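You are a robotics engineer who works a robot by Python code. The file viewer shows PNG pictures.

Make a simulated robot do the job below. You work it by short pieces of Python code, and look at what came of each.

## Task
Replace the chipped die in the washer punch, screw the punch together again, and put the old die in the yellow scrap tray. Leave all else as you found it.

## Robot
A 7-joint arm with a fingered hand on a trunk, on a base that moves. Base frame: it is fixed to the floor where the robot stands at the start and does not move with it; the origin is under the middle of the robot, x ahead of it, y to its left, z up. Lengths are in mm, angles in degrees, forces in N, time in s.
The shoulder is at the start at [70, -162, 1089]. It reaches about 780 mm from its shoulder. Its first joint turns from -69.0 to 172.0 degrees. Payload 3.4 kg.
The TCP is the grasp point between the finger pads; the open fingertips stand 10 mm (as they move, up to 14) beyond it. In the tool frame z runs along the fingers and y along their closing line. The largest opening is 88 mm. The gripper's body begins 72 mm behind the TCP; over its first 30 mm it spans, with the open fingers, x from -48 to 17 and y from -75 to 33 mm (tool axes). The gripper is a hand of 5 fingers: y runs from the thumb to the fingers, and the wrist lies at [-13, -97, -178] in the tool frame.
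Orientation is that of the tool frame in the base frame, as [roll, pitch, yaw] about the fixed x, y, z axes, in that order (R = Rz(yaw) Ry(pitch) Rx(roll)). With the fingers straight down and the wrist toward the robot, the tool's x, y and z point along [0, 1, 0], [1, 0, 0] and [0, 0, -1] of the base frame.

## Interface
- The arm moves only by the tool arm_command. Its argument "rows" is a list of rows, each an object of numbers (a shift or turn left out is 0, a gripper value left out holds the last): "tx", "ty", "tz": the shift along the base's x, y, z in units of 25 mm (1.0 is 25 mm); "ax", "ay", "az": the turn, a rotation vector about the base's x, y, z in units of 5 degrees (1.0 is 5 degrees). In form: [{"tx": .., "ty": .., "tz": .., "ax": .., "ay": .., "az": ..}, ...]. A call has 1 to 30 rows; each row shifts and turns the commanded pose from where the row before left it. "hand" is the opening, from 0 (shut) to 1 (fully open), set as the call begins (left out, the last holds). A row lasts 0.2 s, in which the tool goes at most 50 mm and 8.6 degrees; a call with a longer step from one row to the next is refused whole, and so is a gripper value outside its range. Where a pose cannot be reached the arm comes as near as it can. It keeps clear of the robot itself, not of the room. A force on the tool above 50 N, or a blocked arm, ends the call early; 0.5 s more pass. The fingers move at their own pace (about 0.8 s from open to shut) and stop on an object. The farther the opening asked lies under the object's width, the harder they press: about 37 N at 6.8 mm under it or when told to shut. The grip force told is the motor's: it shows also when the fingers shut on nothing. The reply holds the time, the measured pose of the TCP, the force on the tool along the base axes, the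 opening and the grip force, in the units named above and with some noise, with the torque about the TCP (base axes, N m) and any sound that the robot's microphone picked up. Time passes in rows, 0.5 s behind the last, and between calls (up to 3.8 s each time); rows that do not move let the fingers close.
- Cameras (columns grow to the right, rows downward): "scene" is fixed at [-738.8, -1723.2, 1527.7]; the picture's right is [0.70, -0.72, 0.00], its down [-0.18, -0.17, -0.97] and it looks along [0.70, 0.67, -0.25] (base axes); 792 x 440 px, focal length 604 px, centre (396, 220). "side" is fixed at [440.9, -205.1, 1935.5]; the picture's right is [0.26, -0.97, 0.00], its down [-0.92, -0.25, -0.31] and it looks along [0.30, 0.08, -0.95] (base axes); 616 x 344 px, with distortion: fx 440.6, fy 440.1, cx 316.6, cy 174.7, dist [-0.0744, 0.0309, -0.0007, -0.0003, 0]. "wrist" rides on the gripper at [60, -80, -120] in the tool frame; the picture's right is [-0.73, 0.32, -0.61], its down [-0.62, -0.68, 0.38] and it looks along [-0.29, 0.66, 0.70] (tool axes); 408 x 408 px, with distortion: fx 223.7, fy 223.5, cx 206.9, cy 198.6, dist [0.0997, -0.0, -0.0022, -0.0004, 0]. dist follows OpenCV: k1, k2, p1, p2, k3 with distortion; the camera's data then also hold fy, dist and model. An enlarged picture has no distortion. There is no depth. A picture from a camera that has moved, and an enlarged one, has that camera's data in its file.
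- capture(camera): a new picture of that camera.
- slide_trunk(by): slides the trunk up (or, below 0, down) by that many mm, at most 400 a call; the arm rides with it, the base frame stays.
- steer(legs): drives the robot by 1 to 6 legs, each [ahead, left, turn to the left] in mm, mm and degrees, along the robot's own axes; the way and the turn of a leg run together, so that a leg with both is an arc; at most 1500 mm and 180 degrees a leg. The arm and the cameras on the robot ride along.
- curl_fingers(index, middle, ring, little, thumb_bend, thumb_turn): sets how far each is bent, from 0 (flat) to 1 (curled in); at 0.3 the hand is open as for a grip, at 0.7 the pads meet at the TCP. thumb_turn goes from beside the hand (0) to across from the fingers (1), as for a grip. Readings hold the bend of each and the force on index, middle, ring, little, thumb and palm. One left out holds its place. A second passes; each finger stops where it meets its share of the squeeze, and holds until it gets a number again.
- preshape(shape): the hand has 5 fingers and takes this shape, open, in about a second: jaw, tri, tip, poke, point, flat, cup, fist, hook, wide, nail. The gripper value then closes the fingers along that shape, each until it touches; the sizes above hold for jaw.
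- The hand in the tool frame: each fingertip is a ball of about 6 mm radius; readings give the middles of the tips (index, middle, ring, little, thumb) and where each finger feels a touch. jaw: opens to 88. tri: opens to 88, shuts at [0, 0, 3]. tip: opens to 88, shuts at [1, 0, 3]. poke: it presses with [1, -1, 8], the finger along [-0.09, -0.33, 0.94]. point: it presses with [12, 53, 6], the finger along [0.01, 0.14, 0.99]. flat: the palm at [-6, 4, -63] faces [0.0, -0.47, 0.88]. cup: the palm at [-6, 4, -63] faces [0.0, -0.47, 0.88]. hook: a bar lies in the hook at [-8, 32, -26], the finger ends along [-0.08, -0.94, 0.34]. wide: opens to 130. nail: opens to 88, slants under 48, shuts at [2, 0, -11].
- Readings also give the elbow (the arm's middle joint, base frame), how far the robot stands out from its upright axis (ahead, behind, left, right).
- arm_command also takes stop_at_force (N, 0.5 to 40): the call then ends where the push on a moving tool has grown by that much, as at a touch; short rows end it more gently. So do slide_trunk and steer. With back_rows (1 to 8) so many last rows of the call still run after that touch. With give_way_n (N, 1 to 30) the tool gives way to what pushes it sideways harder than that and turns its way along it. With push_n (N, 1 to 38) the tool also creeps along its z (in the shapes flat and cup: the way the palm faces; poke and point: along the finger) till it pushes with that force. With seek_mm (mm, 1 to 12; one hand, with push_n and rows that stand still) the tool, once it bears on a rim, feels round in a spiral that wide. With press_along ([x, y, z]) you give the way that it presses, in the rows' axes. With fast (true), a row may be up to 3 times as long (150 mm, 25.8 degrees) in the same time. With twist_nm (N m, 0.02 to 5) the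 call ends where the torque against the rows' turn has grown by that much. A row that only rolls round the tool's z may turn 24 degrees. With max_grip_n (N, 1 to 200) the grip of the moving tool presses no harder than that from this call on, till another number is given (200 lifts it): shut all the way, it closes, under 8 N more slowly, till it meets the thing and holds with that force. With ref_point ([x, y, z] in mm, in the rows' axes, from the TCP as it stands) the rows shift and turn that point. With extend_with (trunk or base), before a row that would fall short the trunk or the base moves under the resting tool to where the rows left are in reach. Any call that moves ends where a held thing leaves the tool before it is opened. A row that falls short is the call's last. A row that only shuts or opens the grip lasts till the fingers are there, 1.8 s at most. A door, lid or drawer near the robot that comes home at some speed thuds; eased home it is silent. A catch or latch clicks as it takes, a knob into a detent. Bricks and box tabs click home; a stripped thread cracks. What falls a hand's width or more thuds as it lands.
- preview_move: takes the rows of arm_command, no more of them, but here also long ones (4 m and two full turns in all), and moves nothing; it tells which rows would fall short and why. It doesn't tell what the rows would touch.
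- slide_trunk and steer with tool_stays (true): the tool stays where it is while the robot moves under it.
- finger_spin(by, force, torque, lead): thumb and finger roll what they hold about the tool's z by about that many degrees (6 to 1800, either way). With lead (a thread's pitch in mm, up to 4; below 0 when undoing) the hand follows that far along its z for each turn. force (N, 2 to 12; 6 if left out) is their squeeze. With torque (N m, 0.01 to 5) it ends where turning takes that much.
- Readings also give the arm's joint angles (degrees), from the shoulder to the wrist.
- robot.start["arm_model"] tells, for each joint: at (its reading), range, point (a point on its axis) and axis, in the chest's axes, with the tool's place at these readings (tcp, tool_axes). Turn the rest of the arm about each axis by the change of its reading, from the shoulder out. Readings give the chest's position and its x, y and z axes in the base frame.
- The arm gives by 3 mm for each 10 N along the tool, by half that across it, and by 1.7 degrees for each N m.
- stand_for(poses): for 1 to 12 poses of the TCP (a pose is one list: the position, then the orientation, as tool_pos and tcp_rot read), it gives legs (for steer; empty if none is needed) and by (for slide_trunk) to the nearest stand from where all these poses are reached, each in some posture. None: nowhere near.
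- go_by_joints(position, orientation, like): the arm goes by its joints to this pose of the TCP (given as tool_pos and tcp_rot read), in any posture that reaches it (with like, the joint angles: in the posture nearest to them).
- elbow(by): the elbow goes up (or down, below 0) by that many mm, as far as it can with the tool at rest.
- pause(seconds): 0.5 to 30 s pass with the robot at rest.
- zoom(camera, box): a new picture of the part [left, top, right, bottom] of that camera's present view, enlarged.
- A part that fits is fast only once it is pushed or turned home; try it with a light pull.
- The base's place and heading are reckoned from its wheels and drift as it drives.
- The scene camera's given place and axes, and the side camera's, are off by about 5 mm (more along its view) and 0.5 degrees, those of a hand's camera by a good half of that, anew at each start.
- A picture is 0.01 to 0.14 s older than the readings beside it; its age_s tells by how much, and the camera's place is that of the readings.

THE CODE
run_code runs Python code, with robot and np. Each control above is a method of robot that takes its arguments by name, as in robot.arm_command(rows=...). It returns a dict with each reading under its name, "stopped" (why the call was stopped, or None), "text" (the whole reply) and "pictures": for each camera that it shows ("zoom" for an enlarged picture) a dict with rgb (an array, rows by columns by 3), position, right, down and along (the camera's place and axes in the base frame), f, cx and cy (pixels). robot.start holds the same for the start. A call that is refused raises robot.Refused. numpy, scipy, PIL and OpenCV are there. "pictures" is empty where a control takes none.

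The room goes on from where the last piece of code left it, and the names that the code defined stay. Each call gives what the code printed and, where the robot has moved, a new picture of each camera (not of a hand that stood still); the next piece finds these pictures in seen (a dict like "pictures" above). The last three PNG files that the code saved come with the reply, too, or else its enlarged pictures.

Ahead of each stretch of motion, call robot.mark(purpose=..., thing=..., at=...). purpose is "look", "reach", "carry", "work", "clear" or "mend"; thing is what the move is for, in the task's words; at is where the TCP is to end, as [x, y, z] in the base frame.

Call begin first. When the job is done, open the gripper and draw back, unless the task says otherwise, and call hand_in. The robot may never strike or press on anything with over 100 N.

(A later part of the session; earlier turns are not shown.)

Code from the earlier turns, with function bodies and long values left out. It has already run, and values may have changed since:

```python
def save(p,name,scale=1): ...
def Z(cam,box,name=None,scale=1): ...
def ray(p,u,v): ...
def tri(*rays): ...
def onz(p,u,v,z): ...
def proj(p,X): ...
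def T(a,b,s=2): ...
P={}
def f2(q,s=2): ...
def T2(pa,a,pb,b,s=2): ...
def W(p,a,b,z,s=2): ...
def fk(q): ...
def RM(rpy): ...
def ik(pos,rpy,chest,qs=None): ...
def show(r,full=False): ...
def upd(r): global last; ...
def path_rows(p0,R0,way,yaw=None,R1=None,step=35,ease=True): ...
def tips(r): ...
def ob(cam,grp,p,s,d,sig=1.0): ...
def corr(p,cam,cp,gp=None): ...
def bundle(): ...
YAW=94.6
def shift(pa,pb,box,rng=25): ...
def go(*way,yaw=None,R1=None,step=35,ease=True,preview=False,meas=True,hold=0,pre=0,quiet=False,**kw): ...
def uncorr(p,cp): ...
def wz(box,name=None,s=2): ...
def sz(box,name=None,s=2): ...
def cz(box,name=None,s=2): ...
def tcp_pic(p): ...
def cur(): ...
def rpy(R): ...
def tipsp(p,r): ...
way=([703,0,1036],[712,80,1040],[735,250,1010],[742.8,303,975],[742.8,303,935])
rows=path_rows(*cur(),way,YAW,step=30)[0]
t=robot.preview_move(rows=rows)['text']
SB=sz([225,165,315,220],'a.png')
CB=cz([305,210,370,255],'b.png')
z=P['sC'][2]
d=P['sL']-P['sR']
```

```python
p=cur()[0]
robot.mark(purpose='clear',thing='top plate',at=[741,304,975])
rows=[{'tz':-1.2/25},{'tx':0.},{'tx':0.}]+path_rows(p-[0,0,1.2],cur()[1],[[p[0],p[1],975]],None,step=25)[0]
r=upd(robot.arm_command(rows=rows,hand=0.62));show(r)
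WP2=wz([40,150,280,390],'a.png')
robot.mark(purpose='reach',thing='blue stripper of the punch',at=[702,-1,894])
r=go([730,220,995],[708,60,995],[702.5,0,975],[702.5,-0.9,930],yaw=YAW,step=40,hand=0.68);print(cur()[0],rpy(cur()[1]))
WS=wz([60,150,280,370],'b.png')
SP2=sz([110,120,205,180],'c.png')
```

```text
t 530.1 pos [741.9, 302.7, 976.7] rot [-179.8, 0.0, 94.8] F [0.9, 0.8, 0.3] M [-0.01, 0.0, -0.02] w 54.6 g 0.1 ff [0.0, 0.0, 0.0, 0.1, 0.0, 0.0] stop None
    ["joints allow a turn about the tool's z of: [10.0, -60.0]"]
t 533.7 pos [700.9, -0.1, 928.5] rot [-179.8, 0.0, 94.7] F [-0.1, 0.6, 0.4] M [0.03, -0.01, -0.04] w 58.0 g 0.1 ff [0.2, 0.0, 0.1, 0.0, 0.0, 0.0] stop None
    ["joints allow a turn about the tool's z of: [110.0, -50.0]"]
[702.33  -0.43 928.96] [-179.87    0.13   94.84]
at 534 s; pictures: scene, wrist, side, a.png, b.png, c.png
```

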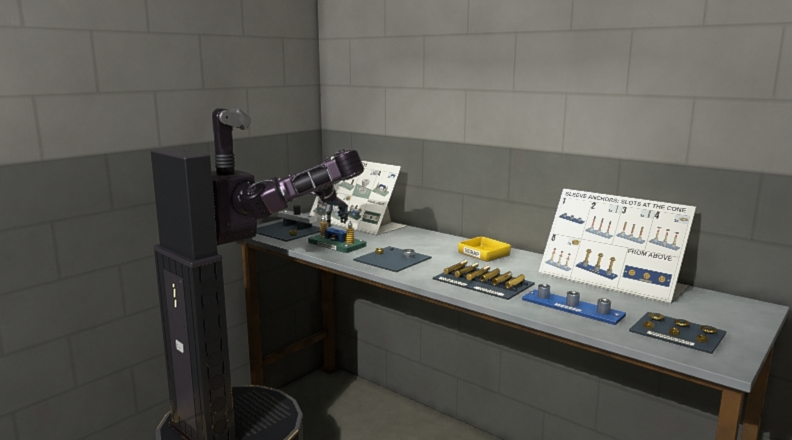

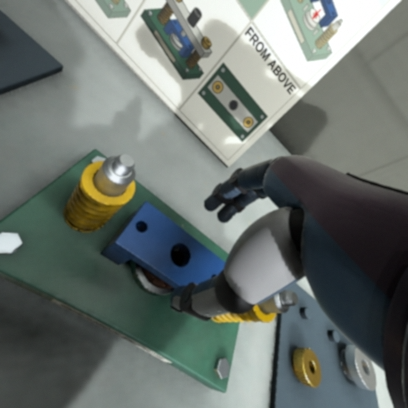

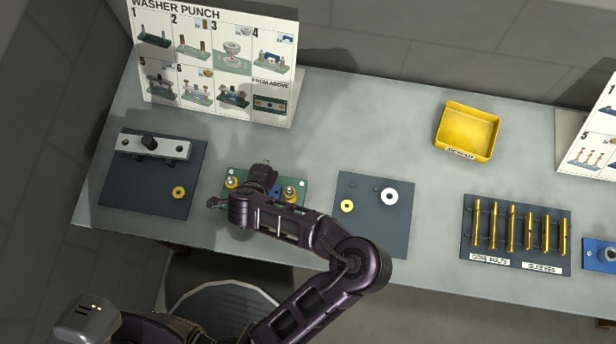

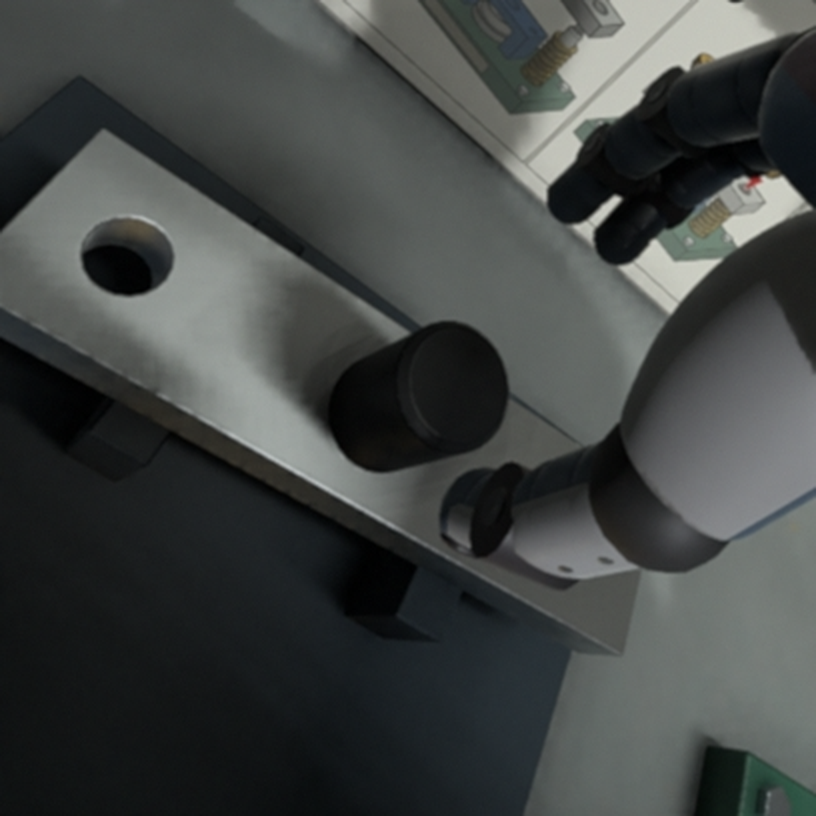

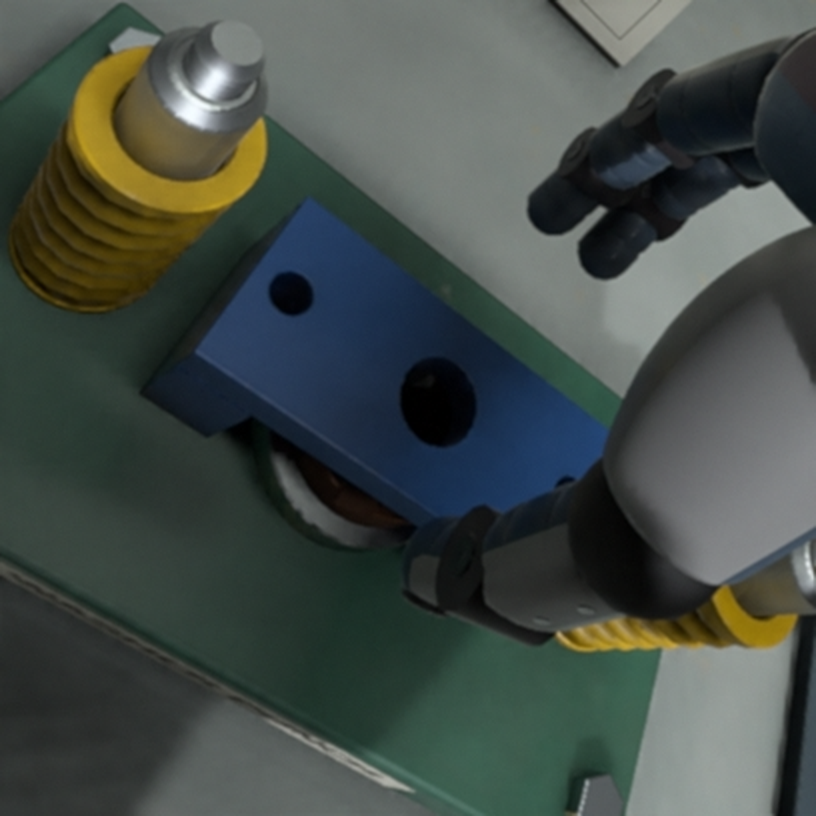

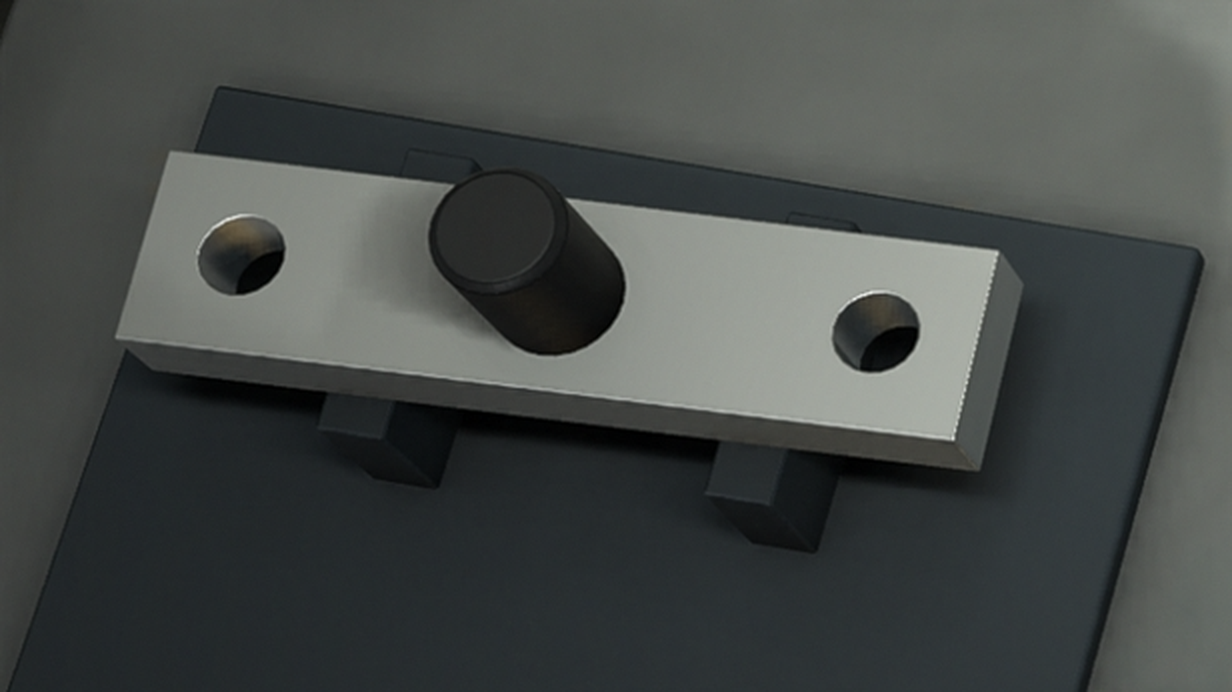

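```python
print('sC',onz(WS,*f2((438,402)),895.6),'sL',onz(WS,*f2((291,293)),895.6),'studL',onz(WS,*f2((237,43)),945.6))
YAW=94.7
r=go([702.5,-0.9,894.3],yaw=YAW,step=14,hand=0.6);print(cur()[0],rpy(cur()[1]))
c=cur()[0];tgt=np.array([702.5,-0.9,894.2])
r=go(tgt if np.linalg.norm(tgt-c)>1.0 else c,hand=0.0,max_grip_n=14,hold=6);print(r['fingertips'],cur()[0],rpy(cur()[1]))
WS1=wz([60,150,280,370],'a.png');CS1=cz([305,205,370,250],'b.png',1.5);PS=cur()
```

```text
sC [703.31  -0.83 895.6 ] sL [700.4   36.77 895.6 ] studL [697.62  71.37 945.6 ]
t 535.2 pos [701.5, -0.3, 894.0] rot [179.7, -0.2, 94.8] F [0.1, 0.3, -0.1] M [0.0, 0.03, -0.01] w 51.2 g 0.0 ff [0.0, 0.1, 0.1, 0.0, 0.0, 0.1] stop None
    ["joints allow a turn about the tool's z of: [110.0, -40.0]"]
[700.93  -0.65 892.95] [179.85  -0.15  94.81]
t 537.1 pos [702.5, -1.0, 895.0] rot [179.7, -0.3, 94.7] F [-0.2, 0.5, -0.1] M [0.0, 0.0, -0.03] w 32.8 g 13.8 ff [6.2, 7.0, 0.0, 0.0, 13.9, 0.1] stop None
    ['mean force: [-0.01, 0.16, -0.13]', 'touch: [[7.0, 18.2, 3.0], [-7.1, 19.2, 4.1], -, -, [0.5, -21.0, 2.1]]', "joints allow a turn about the tool's z of: [110.0, -40.0]"]
[[7.1, 21.9, 2.7], [-7.1, 21.7, 4.5], [-21.0, -6.2, -52.5], [-29.8, -7.0, -56.9], [0.0, -24.9, 2.6]] [703.7   -1.98 893.68] [179.85  -0.32  94.69]
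at 537 s; pictures: scene, wrist, side, a.png, b.png
```

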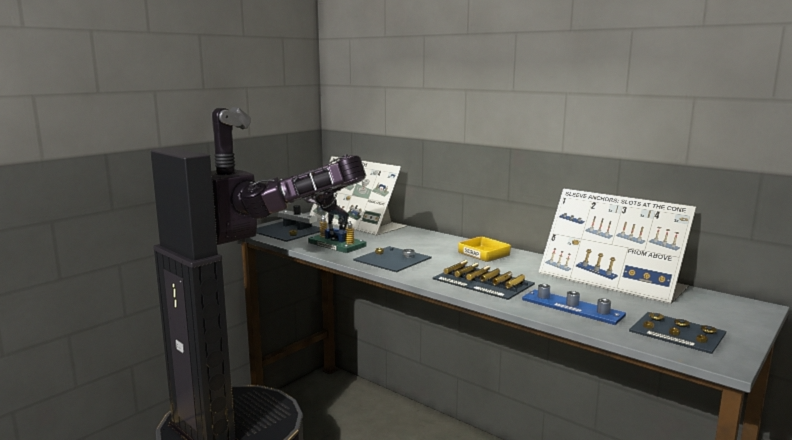

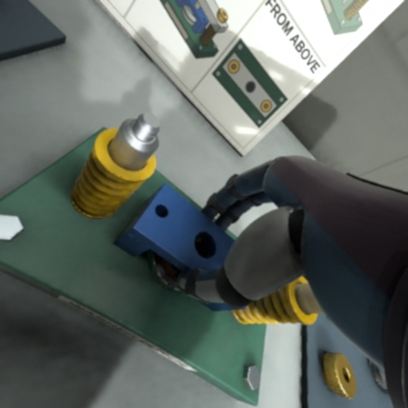

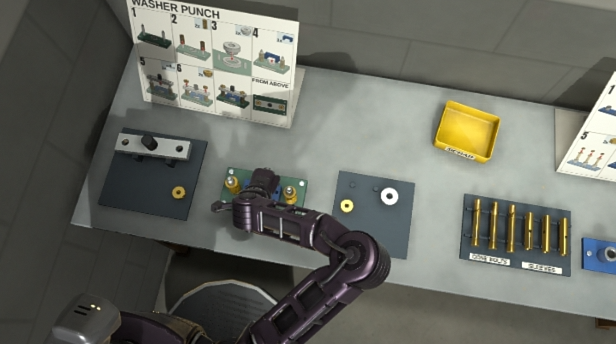

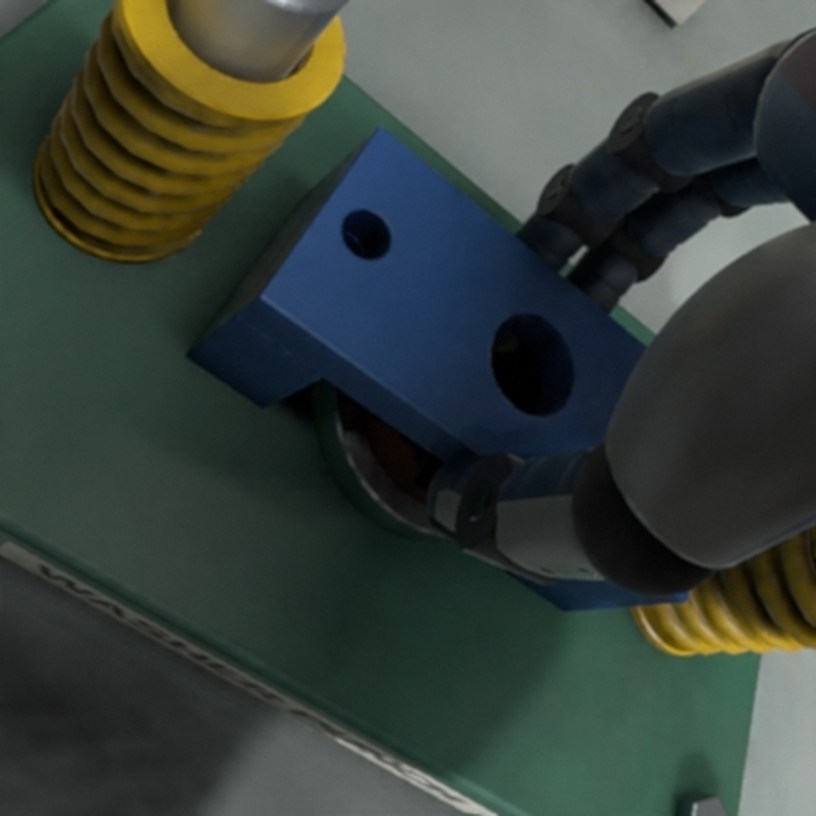

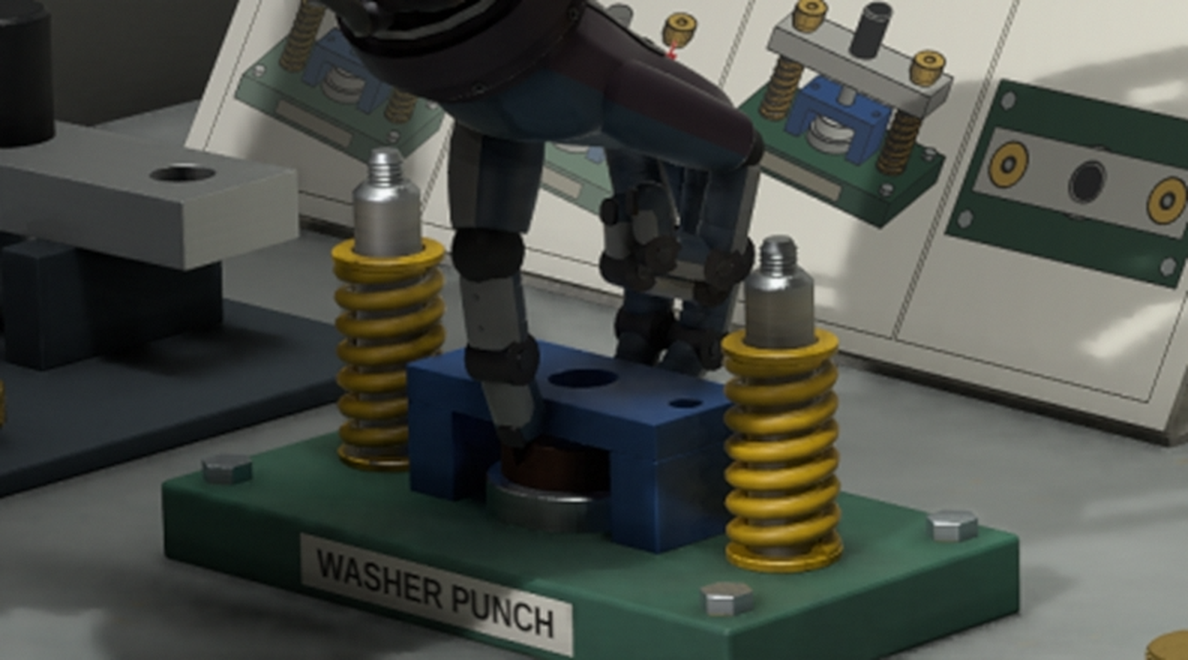

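```python
print('sC',onz(WS1,*f2((532,365)),895.6),'sL',onz(WS1,*f2((366,234)),895.6))
robot.mark(purpose='carry',thing='blue stripper to the right mat',at=[668,-275,880])
r=upd(robot.arm_command(rows=[{'tz':0.2}]*7+[{'tx':0.}]*2,stop_at_force=14));show(r);print(r['fingertips'],cur()[0],rpy(cur()[1]))
WS2=wz([60,150,280,370],'a.png');CS2=cz([305,205,370,250],'b.png',1.5)
```

```text
sC [702.51  -0.97 895.6 ] sL [699.89  36.27 895.6 ]
t 539.1 pos [703.5, -0.7, 929.1] rot [179.7, -0.3, 94.8] F [0.7, 0.0, -4.4] M [0.0, 0.0, 0.0] w 31.5 g 14.5 ff [6.5, 7.1, 0.0, 0.0, 13.5, 0.0] stop None
    ['mean force: [-0.44, 0.28, -4.72]', 'touch: [[7.0, 18.6, 2.5], [-7.4, 19.0, 4.0], -, -, [1.3, -21.1, 1.4]]', "joints allow a turn about the tool's z of: [110.0, -50.0]"]
[[7.1, 21.9, 2.7], [-7.1, 21.7, 4.5], [-21.0, -3.8, -54.9], [-31.2, -4.9, -58.5], [0.9, -25.5, 2.2]] [703.28  -2.12 929.96] [179.88  -0.19  94.83]
at 539 s; pictures: scene, wrist, side, a.png, b.png
```

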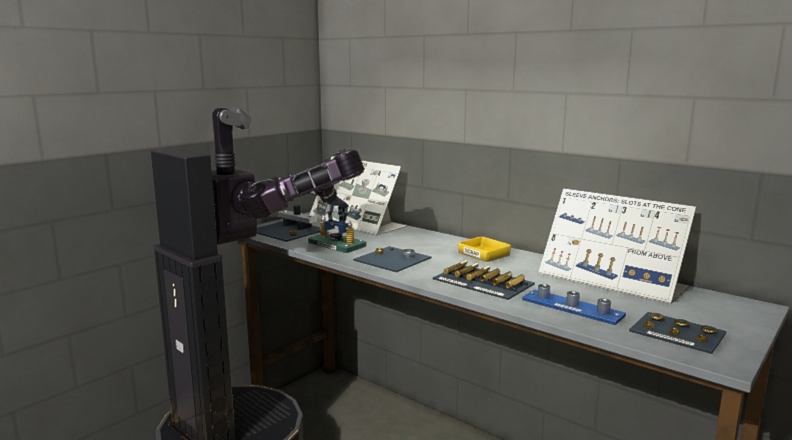

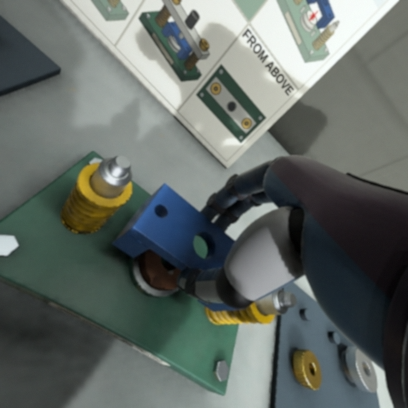

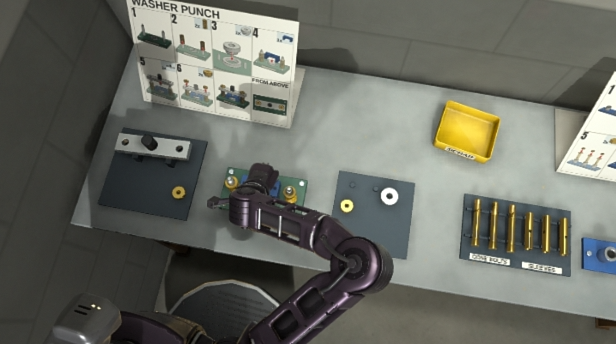

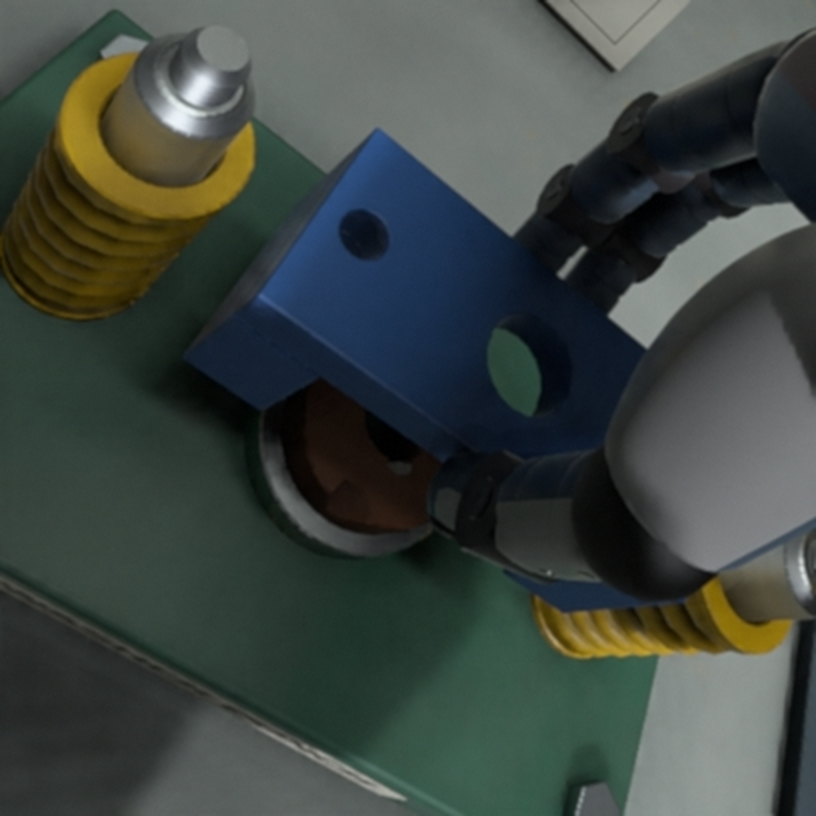

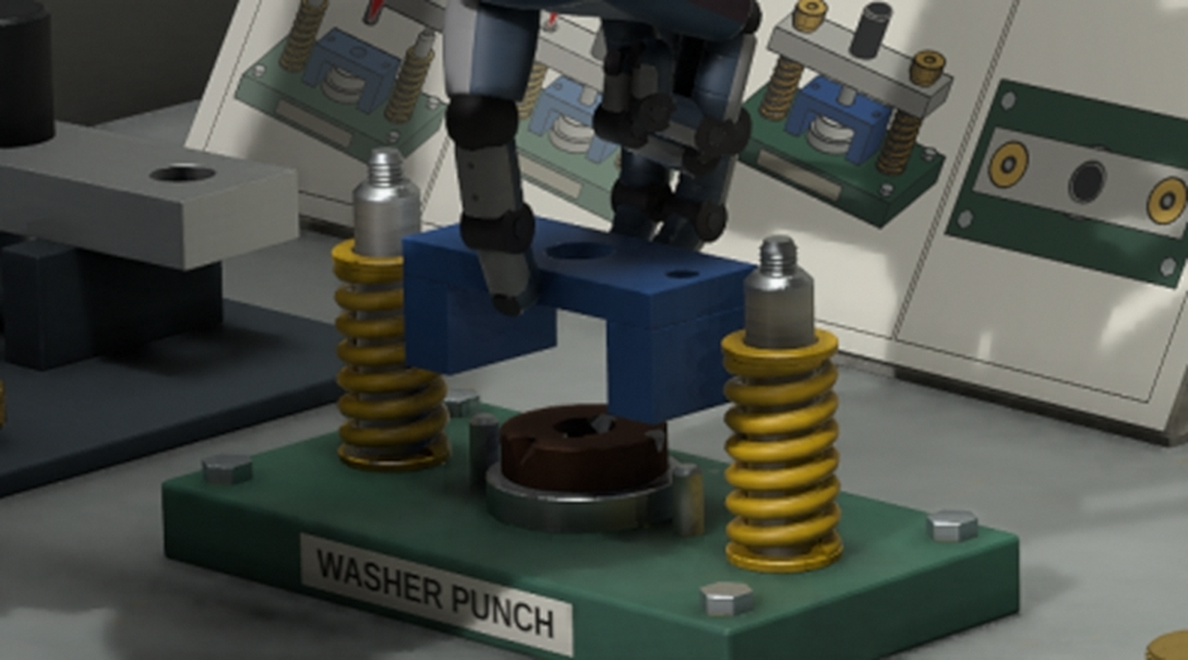

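```python
SPm=np.array([665,-248.])
way=([703,-1,985],[690,-60,1000],[672,-170,985],[666,-238,935],[*SPm,905],[*SPm,889])
rows=path_rows(*cur(),way,YAW,step=30)[0];t=robot.preview_move(rows=rows)['text'];print(t)
if t.startswith('every row'):
    r=go(*way,yaw=YAW,step=30);print(cur()[0],r['joint angles'],r['elbow'])
    r=upd(robot.arm_command(rows=[{'tz':-0.12}]*6,stop_at_force=3.5));show(r);print(cur()[0])
    WS3=wz([60,150,280,370],'a.png');CS3=cz([345,225,425,275],'b.png',1.5)
    SD=sz([220,160,315,220],'c.png')
```

```text
every row is in reach
fingertips at the last pose, as now bent (base frame): [[686.0, -238.0, 886.0], [687.0, -252.0, 885.0], [662.0, -268.0, 944.0], [661.0, -278.0, 948.0], [639.0, -248.0, 887.0]]
t 542.8 pos [662.7, -249.0, 888.5] rot [179.9, 0.0, 94.3] F [-0.5, -1.6, -5.4] M [0.02, 0.02, 0.01] w 31.6 g 14.3 ff [6.5, 6.9, 0.0, 0.0, 13.4, 0.0] stop None
    ['touch: [[7.0, 19.2, 3.6], [-7.0, 19.3, 4.5], -, -, [0.7, -21.4, 2.4]]', "joints allow a turn about the tool's z of: [40.0, -10.0]"]
[ 664.45 -247.05  887.28] [123.6, 91.2, -128.5, 124.8, -114.7, 55.0, -143.1] [337.5, -389.7, 1085.3]
t 544.2 pos [664.6, -248.6, 881.4] rot [179.8, 0.0, 94.3] F [-0.4, -0.4, -3.0] M [0.01, -0.01, -0.02] w 31.6 g 13.9 ff [6.8, 7.4, 0.1, 0.1, 14.0, 0.0] stop stopped in row 5: the force on the tool changed by as much as was asked; the commanded pose now lies on the row's line, as far along as the tool got
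    ['touch: [[6.9, 19.2, 4.1], [-7.1, 18.1, 3.7], -, -, [0.8, -21.1, 1.7]]', "joints allow a turn about the tool's z of: [50.0, -10.0]", "stopped in row 5: the force on the tool changed by as much as was asked; the commanded pose now lies on the row's line, as far along as the tool got"]
[ 664.4  -248.79  880.32]
at 544 s; pictures: scene, wrist, side, a.png, b.png, c.png
```

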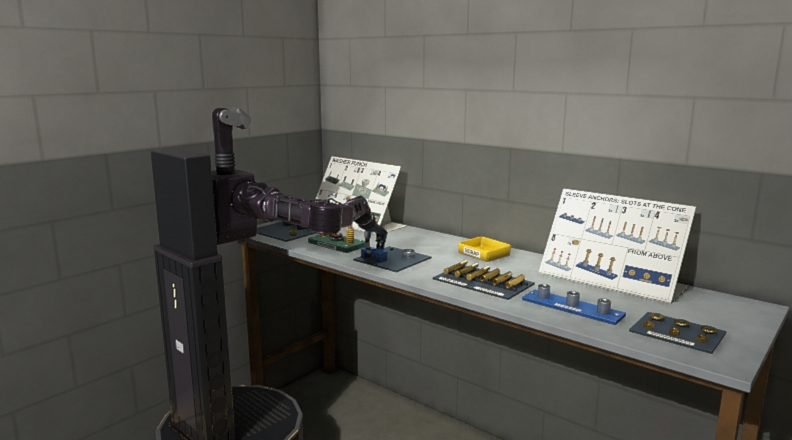

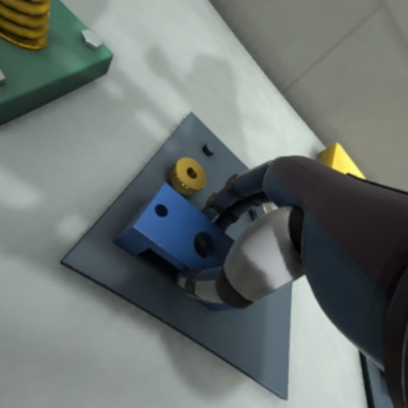

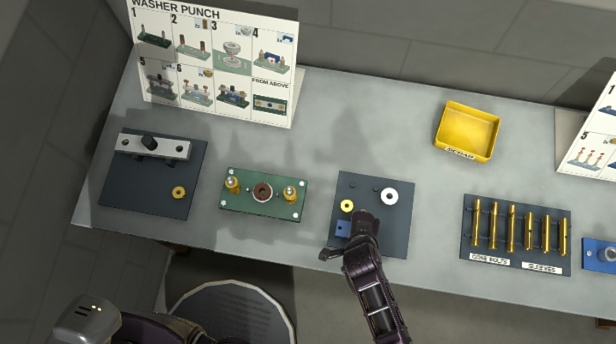

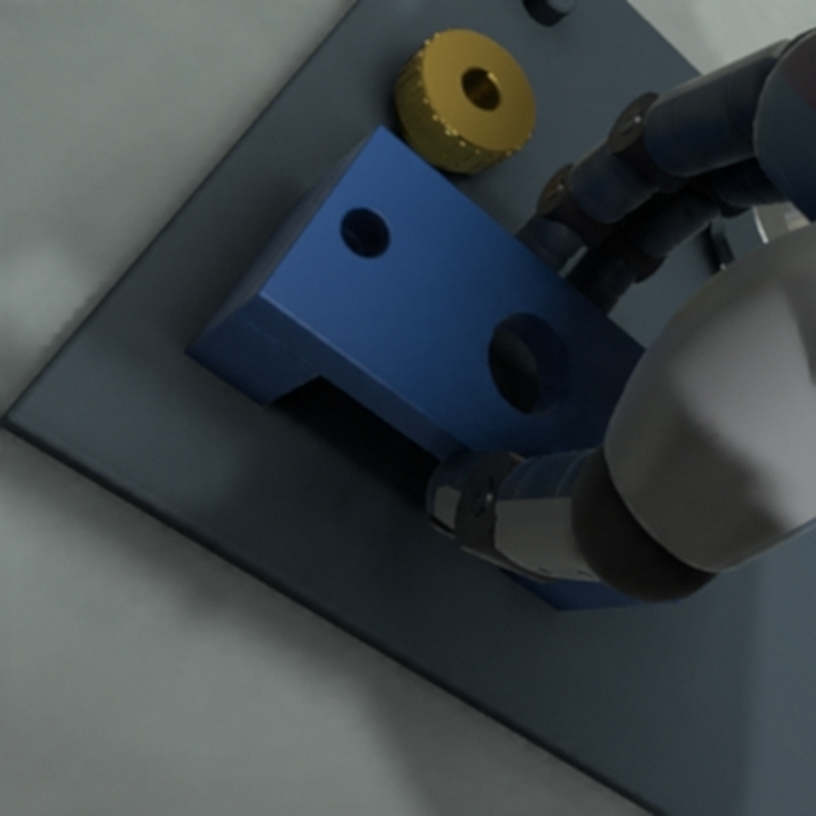

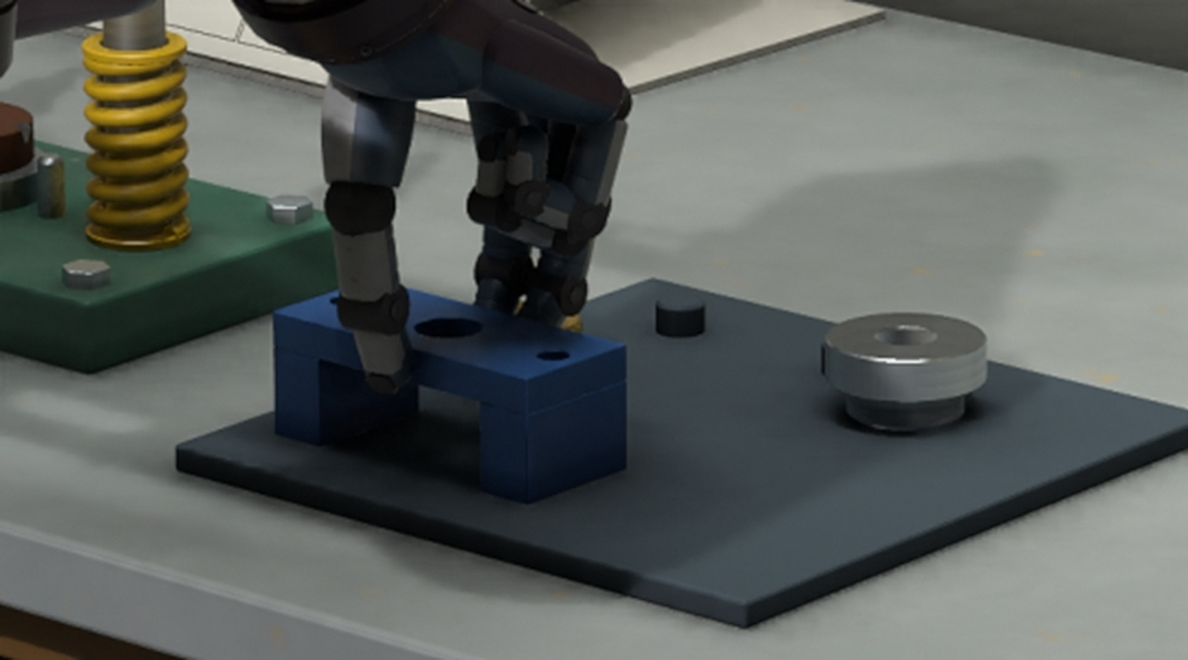

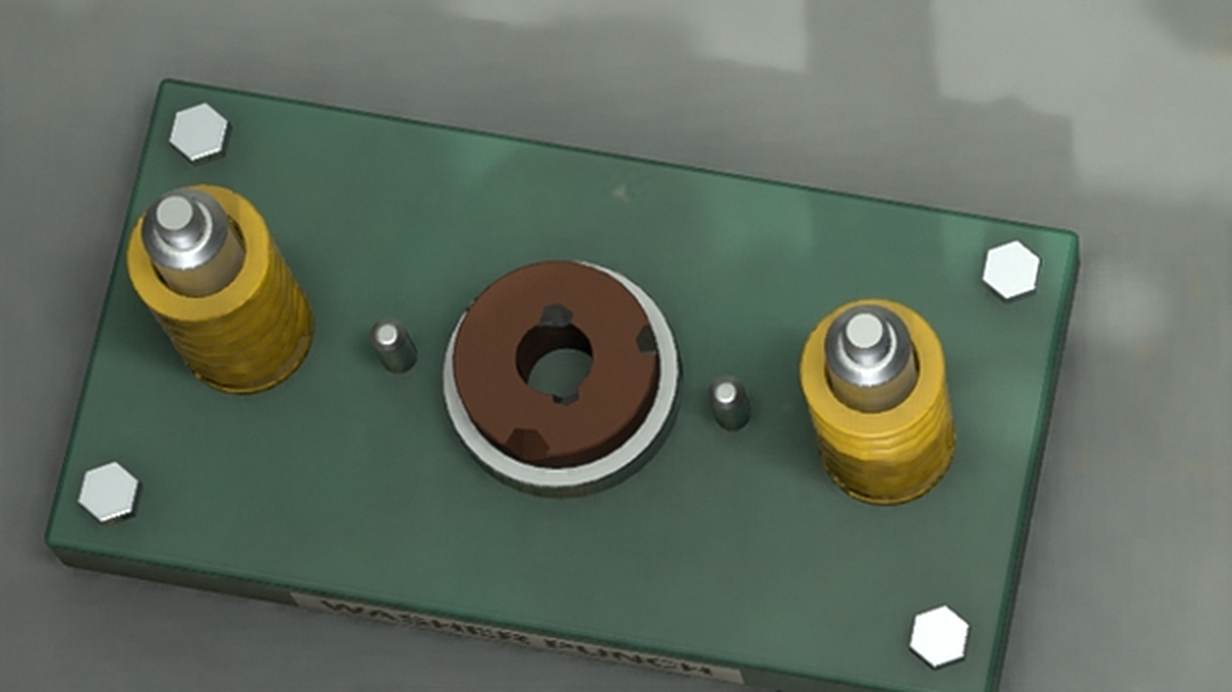

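```python
OD,e=tri(ray(SD,*f2((554,357))),ray(CS2,*f2((584,427),1.5)));print(OD,e)
DR,e=tri(ray(SD,*f2((725,392))),ray(CS2,*f2((687,467),1.5)));print('dowelR',DR,e)
DL,e=tri(ray(SD,*f2((386,333))),ray(CS2,*f2((483,416),1.5)));print('dowelL',DL,e,'d',W(SD,(712,400),(748,400),875),'top',W(SD,(716,392),(735,392),879))
print('studs',onz(SD,*f2((174,212)),945.6),onz(SD,*f2((863,329)),945.6))
p=cur()[0]
robot.mark(purpose='clear',thing='blue stripper',at=[664,-245,920])
rows=[{'tz':-0.6/25},{'tx':0.},{'tx':0.}]+path_rows(p-[0,0,.6],cur()[1],[[p[0],p[1],905],[665,-243,922]],None,step=25)[0]
r=upd(robot.arm_command(rows=rows,hand=0.62));show(r)
WS4=wz([60,150,280,370],'a.png')
robot.mark(purpose='reach',thing='chipped die in the punch',at=[702,-1,880])
r=go([675,-170,975],[695,-60,985],[702.5,-3,965],[702.5,-0.9,915],yaw=YAW,step=40,hand=0.68);print(cur()[0],rpy(cur()[1]))
WD=wz([100,170,280,350],'b.png')
SS=sz([325,190,420,260],'c.png')
```

```text
[702.44  -0.78 882.36] [np.float64(0.09593686935365311), np.float64(0.09593686935351618)]
dowelR [705.39 -38.02 878.45] [np.float64(0.2203153268698761), np.float64(0.2203153268700604)]
dowelL [699.28  36.72 878.49] [np.float64(0.08203373266502428), np.float64(0.08203373266485633)] d 7.783896662120184 top 4.094690696021337
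studs [696.47  70.86 945.6 ] [708.39 -71.98 945.6 ]
t 546.6 pos [662.3, -242.0, 923.1] rot [179.9, 0.0, 94.3] F [0.4, -0.5, -0.4] M [0.04, 0.01, 0.02] w 55.2 g 0.1 ff [0.0, 0.0, 0.0, 0.1, 0.1, 0.0] stop None
    ["joints allow a turn about the tool's z of: [30.0, -10.0]"]
t 549.1 pos [705.4, 2.6, 915.0] rot [-180.0, 0.0, 94.3] F [-0.4, 0.3, 0.3] M [-0.03, 0.02, -0.02] w 60.3 g 0.1 ff [0.1, 0.0, 0.1, 0.0, 0.1, 0.0] stop None
    ["joints allow a turn about the tool's z of: [110.0, -50.0]"]
[705.65   2.5  913.31] [179.99   0.09  94.45]
at 549 s; pictures: scene, wrist, side, a.png, b.png, c.png
```

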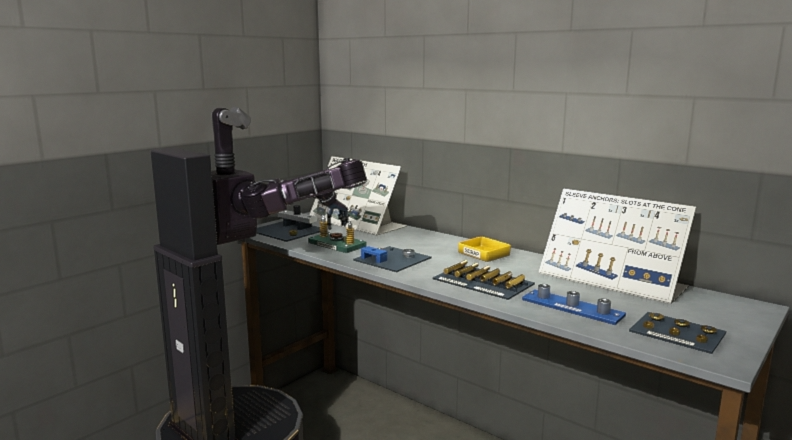

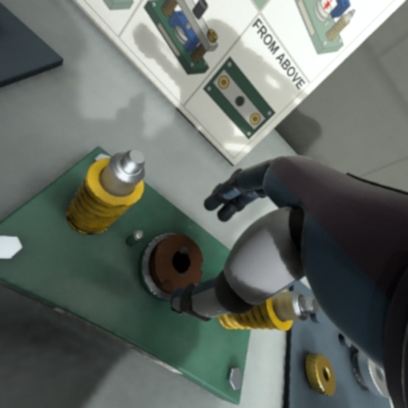

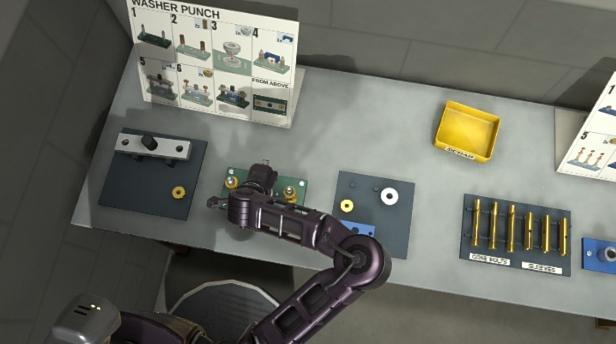

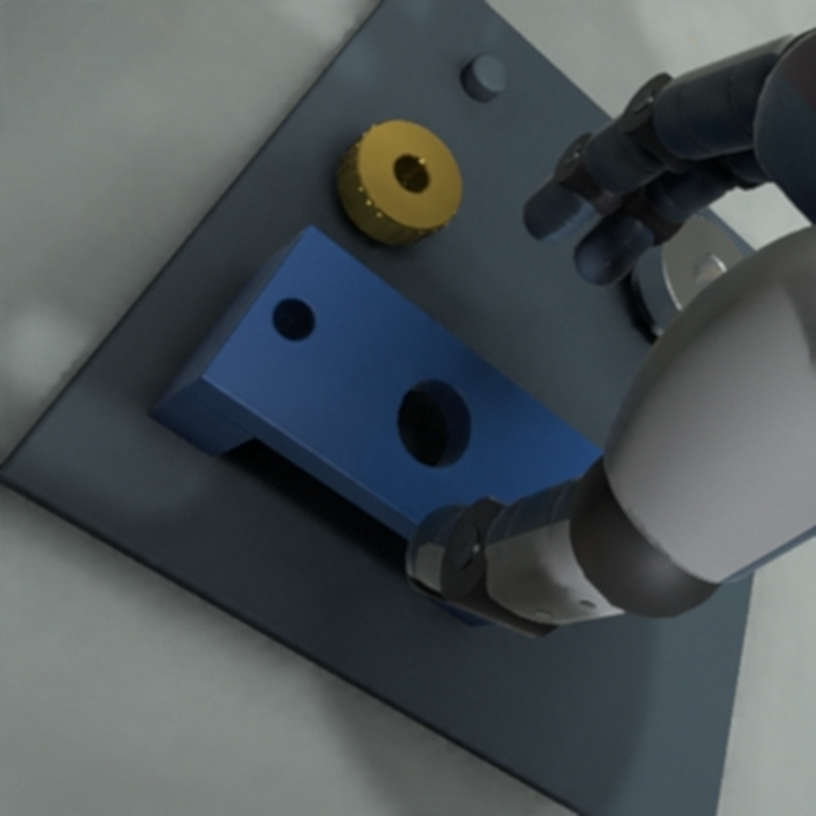

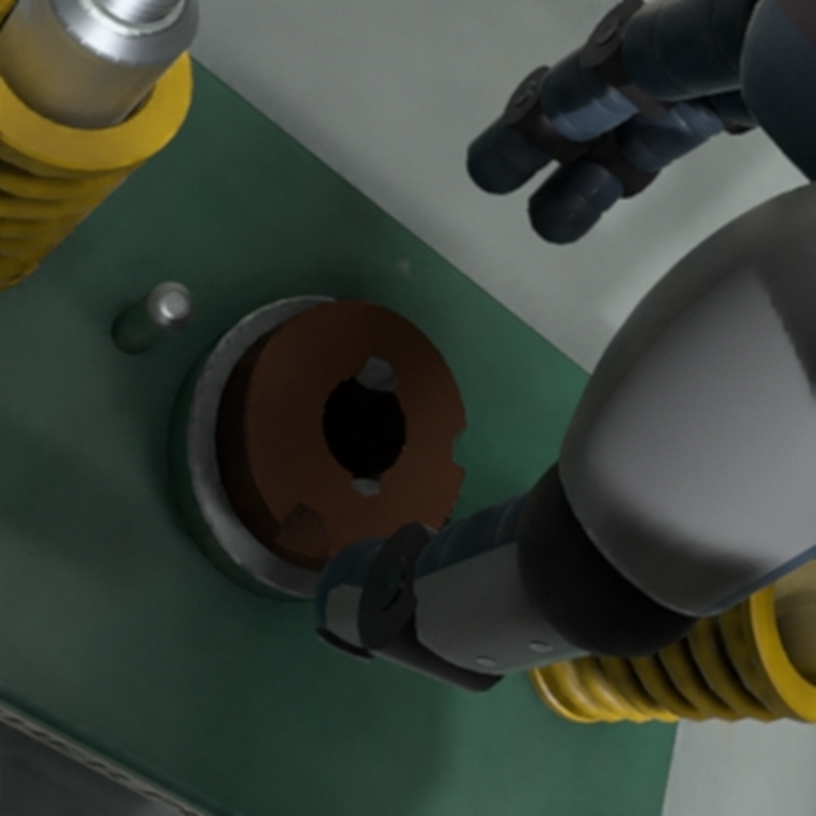

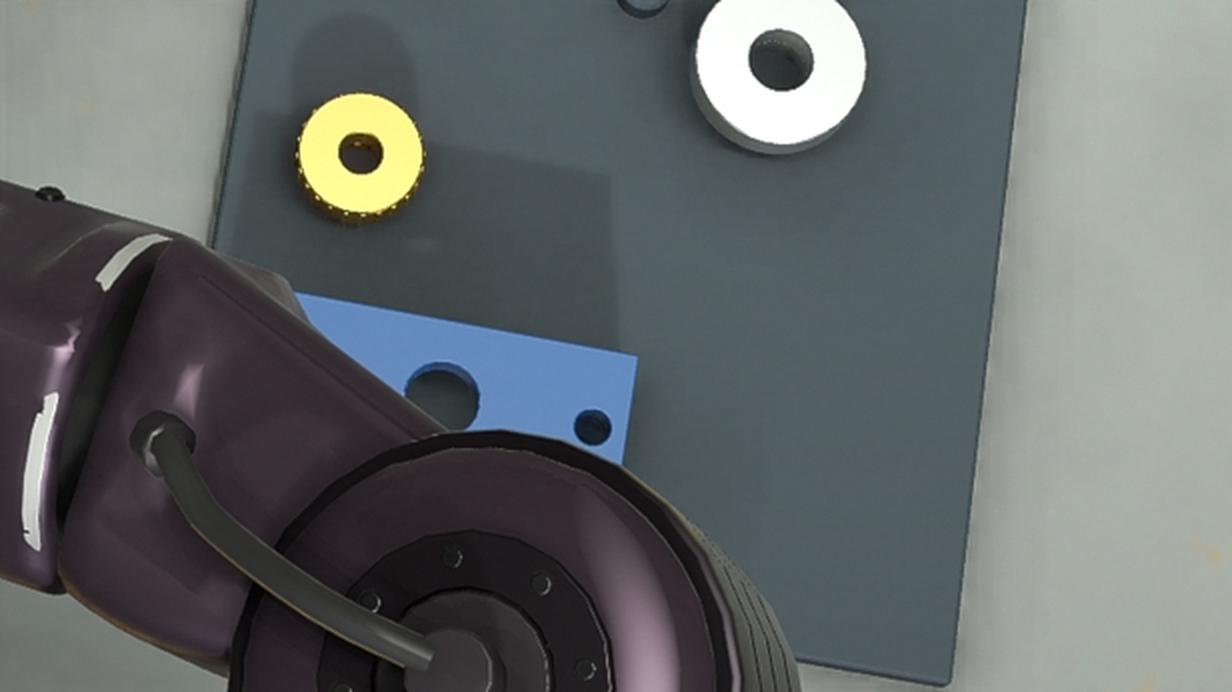

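```python
print('die',onz(WD,*f2((364,426)),882.4),'dowel',onz(WD,*f2((173,302)),878.5))
r=go([702.9,-0.7,900],[702.9,-0.7,881.8],yaw=YAW,step=14,hand=0.65);print(cur()[0],rpy(cur()[1]))
c=cur()[0];tgt=np.array([702.9,-0.7,881.5])
r=go(c+(tgt-c)*0.7,hand=0.0,max_grip_n=14,hold=6);print(r['fingertips'],cur()[0],rpy(cur()[1]))
WD1=wz([130,170,280,320],'a.png');CD1=cz([305,205,370,250],'b.png',1.5);PD=cur()
```

```text
die [701.52  -0.29 882.4 ] dowel [698.68  37.04 878.5 ]
t 550.1 pos [702.2, -3.8, 885.0] rot [-180.0, 0.0, 95.0] F [-0.7, -0.4, -0.2] M [0.02, 0.0, -0.02] w 56.7 g 0.1 ff [0.1, 0.1, 0.0, 0.0, 0.1, 0.0] stop None
    ["joints allow a turn about the tool's z of: [110.0, -40.0]"]
[703.6   -2.2  884.14] [179.92   0.03  94.89]
t 551.9 pos [702.6, -1.0, 882.6] rot [-180.0, 0.0, 95.0] F [0.6, 0.0, 0.5] M [-0.02, 0.06, -0.01] w 35.8 g 13.8 ff [7.5, 6.4, 0.0, 0.1, 13.4, 0.1] stop None
    ['mean force: [-0.19, -0.08, 0.01]', 'touch: [[6.6, 19.9, 3.0], [-5.5, 20.3, 3.2], -, -, [-0.4, -23.1, 1.7]]', "joints allow a turn about the tool's z of: [120.0, -50.0]"]
[[7.8, 22.4, 2.6], [-6.6, 23.2, 3.5], [-20.7, -5.9, -52.1], [-29.9, -6.7, -57.1], [-0.1, -26.1, 2.4]] [702.04  -0.69 882.22] [179.93   0.02  94.96]
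at 552 s; pictures: scene, wrist, side, a.png, b.png
```

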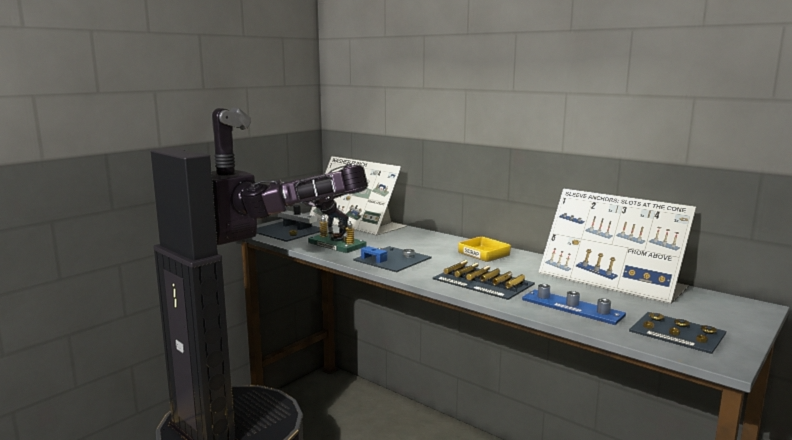

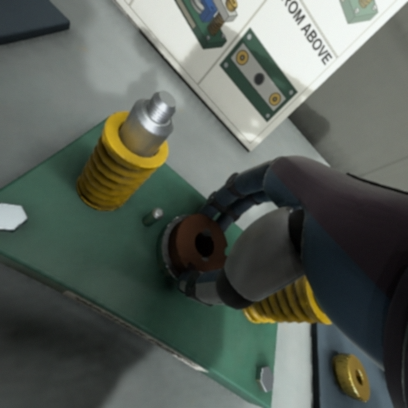

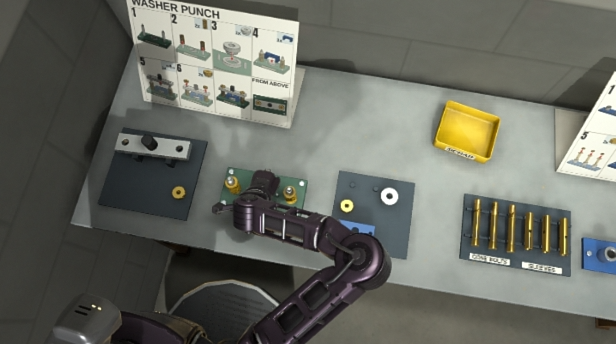

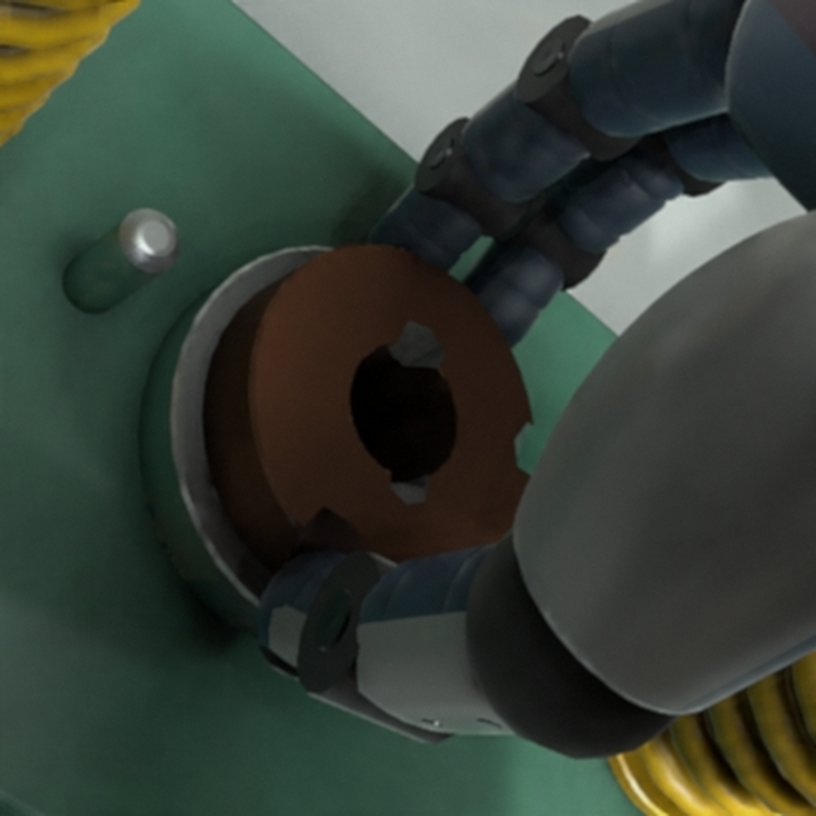

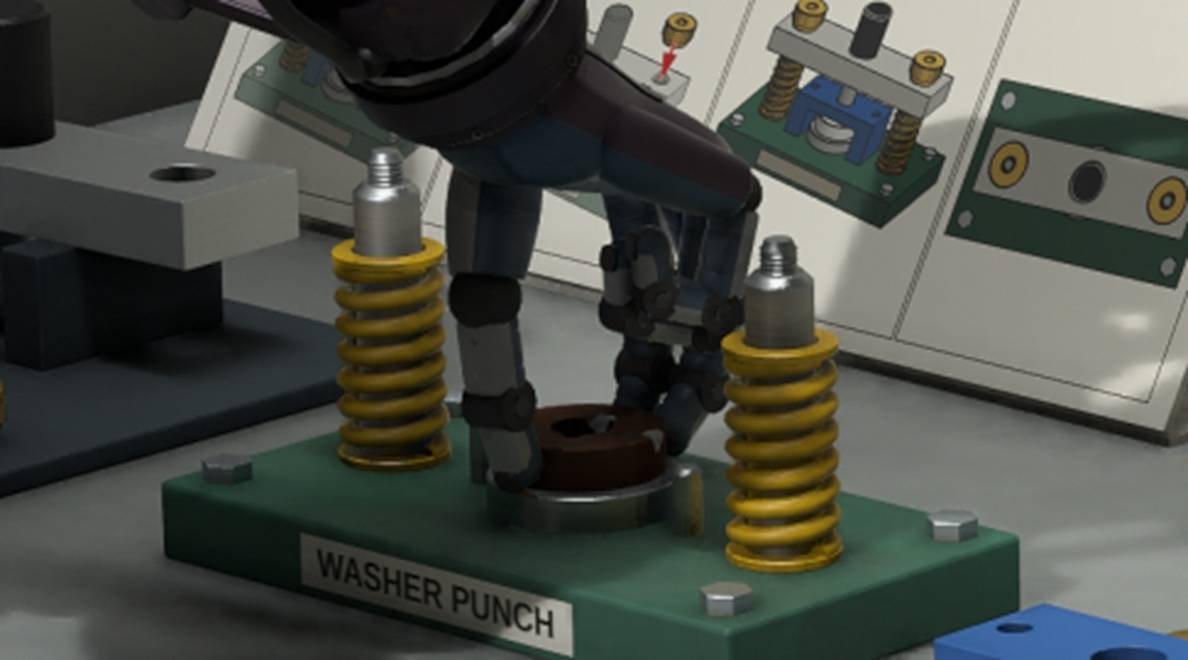

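```python
ODm=np.array([690,-338.])
robot.mark(purpose='carry',thing='chipped die, out of the punch and aside on the right mat',at=[690,-338,869])
r=upd(robot.arm_command(rows=[{'tz':0.2}]*6+[{'tx':0.}]*2,stop_at_force=12));show(r);print(r['fingertips'],cur()[0],rpy(cur()[1]))
WD2=wz([130,170,280,320],'a.png');CD2=cz([305,205,370,250],'b.png',1.5)
way=([702,-1,965],[700,-60,978],[695,-220,960],[691,-325,930],[*ODm,900],[*ODm,878])
for yw in (80,70):
    rows=path_rows(*cur(),way,yw,step=35)[0];print(robot.preview_move(rows=rows)['text'])
```

```text
t 553.7 pos [703.6, -1.2, 913.3] rot [-180.0, 0.0, 95.0] F [-0.5, -0.4, -1.3] M [0.02, -0.01, 0.02] w 35.6 g 14.0 ff [7.4, 6.3, 0.1, 0.0, 13.3, 0.0] stop None
    ['mean force: [-0.2, -0.09, -1.46]', 'touch: [[6.2, 19.5, 3.0], [-6.2, 18.4, 3.4], -, -, [-0.3, -22.6, 1.4]]', "joints allow a turn about the tool's z of: [110.0, -50.0]"]
[[7.8, 22.4, 2.6], [-6.6, 23.2, 3.5], [-21.2, -4.1, -55.1], [-30.6, -4.6, -59.3], [-0.1, -26.1, 2.4]] [703.45  -2.39 912.56] [179.98   0.02  94.97]
every row is in reach
fingertips at the last pose, as now bent (base frame): [[712.0, -334.0, 875.0], [710.0, -348.0, 875.0], [681.0, -357.0, 933.0], [679.0, -367.0, 937.0], [663.0, -333.0, 876.0]]
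every row is in reach
fingertips at the last pose, as now bent (base frame): [[713.0, -338.0, 875.0], [707.0, -352.0, 875.0], [677.0, -356.0, 933.0], [674.0, -365.0, 937.0], [664.0, -328.0, 876.0]]
at 554 s; pictures: scene, wrist, side, a.png, b.png
```

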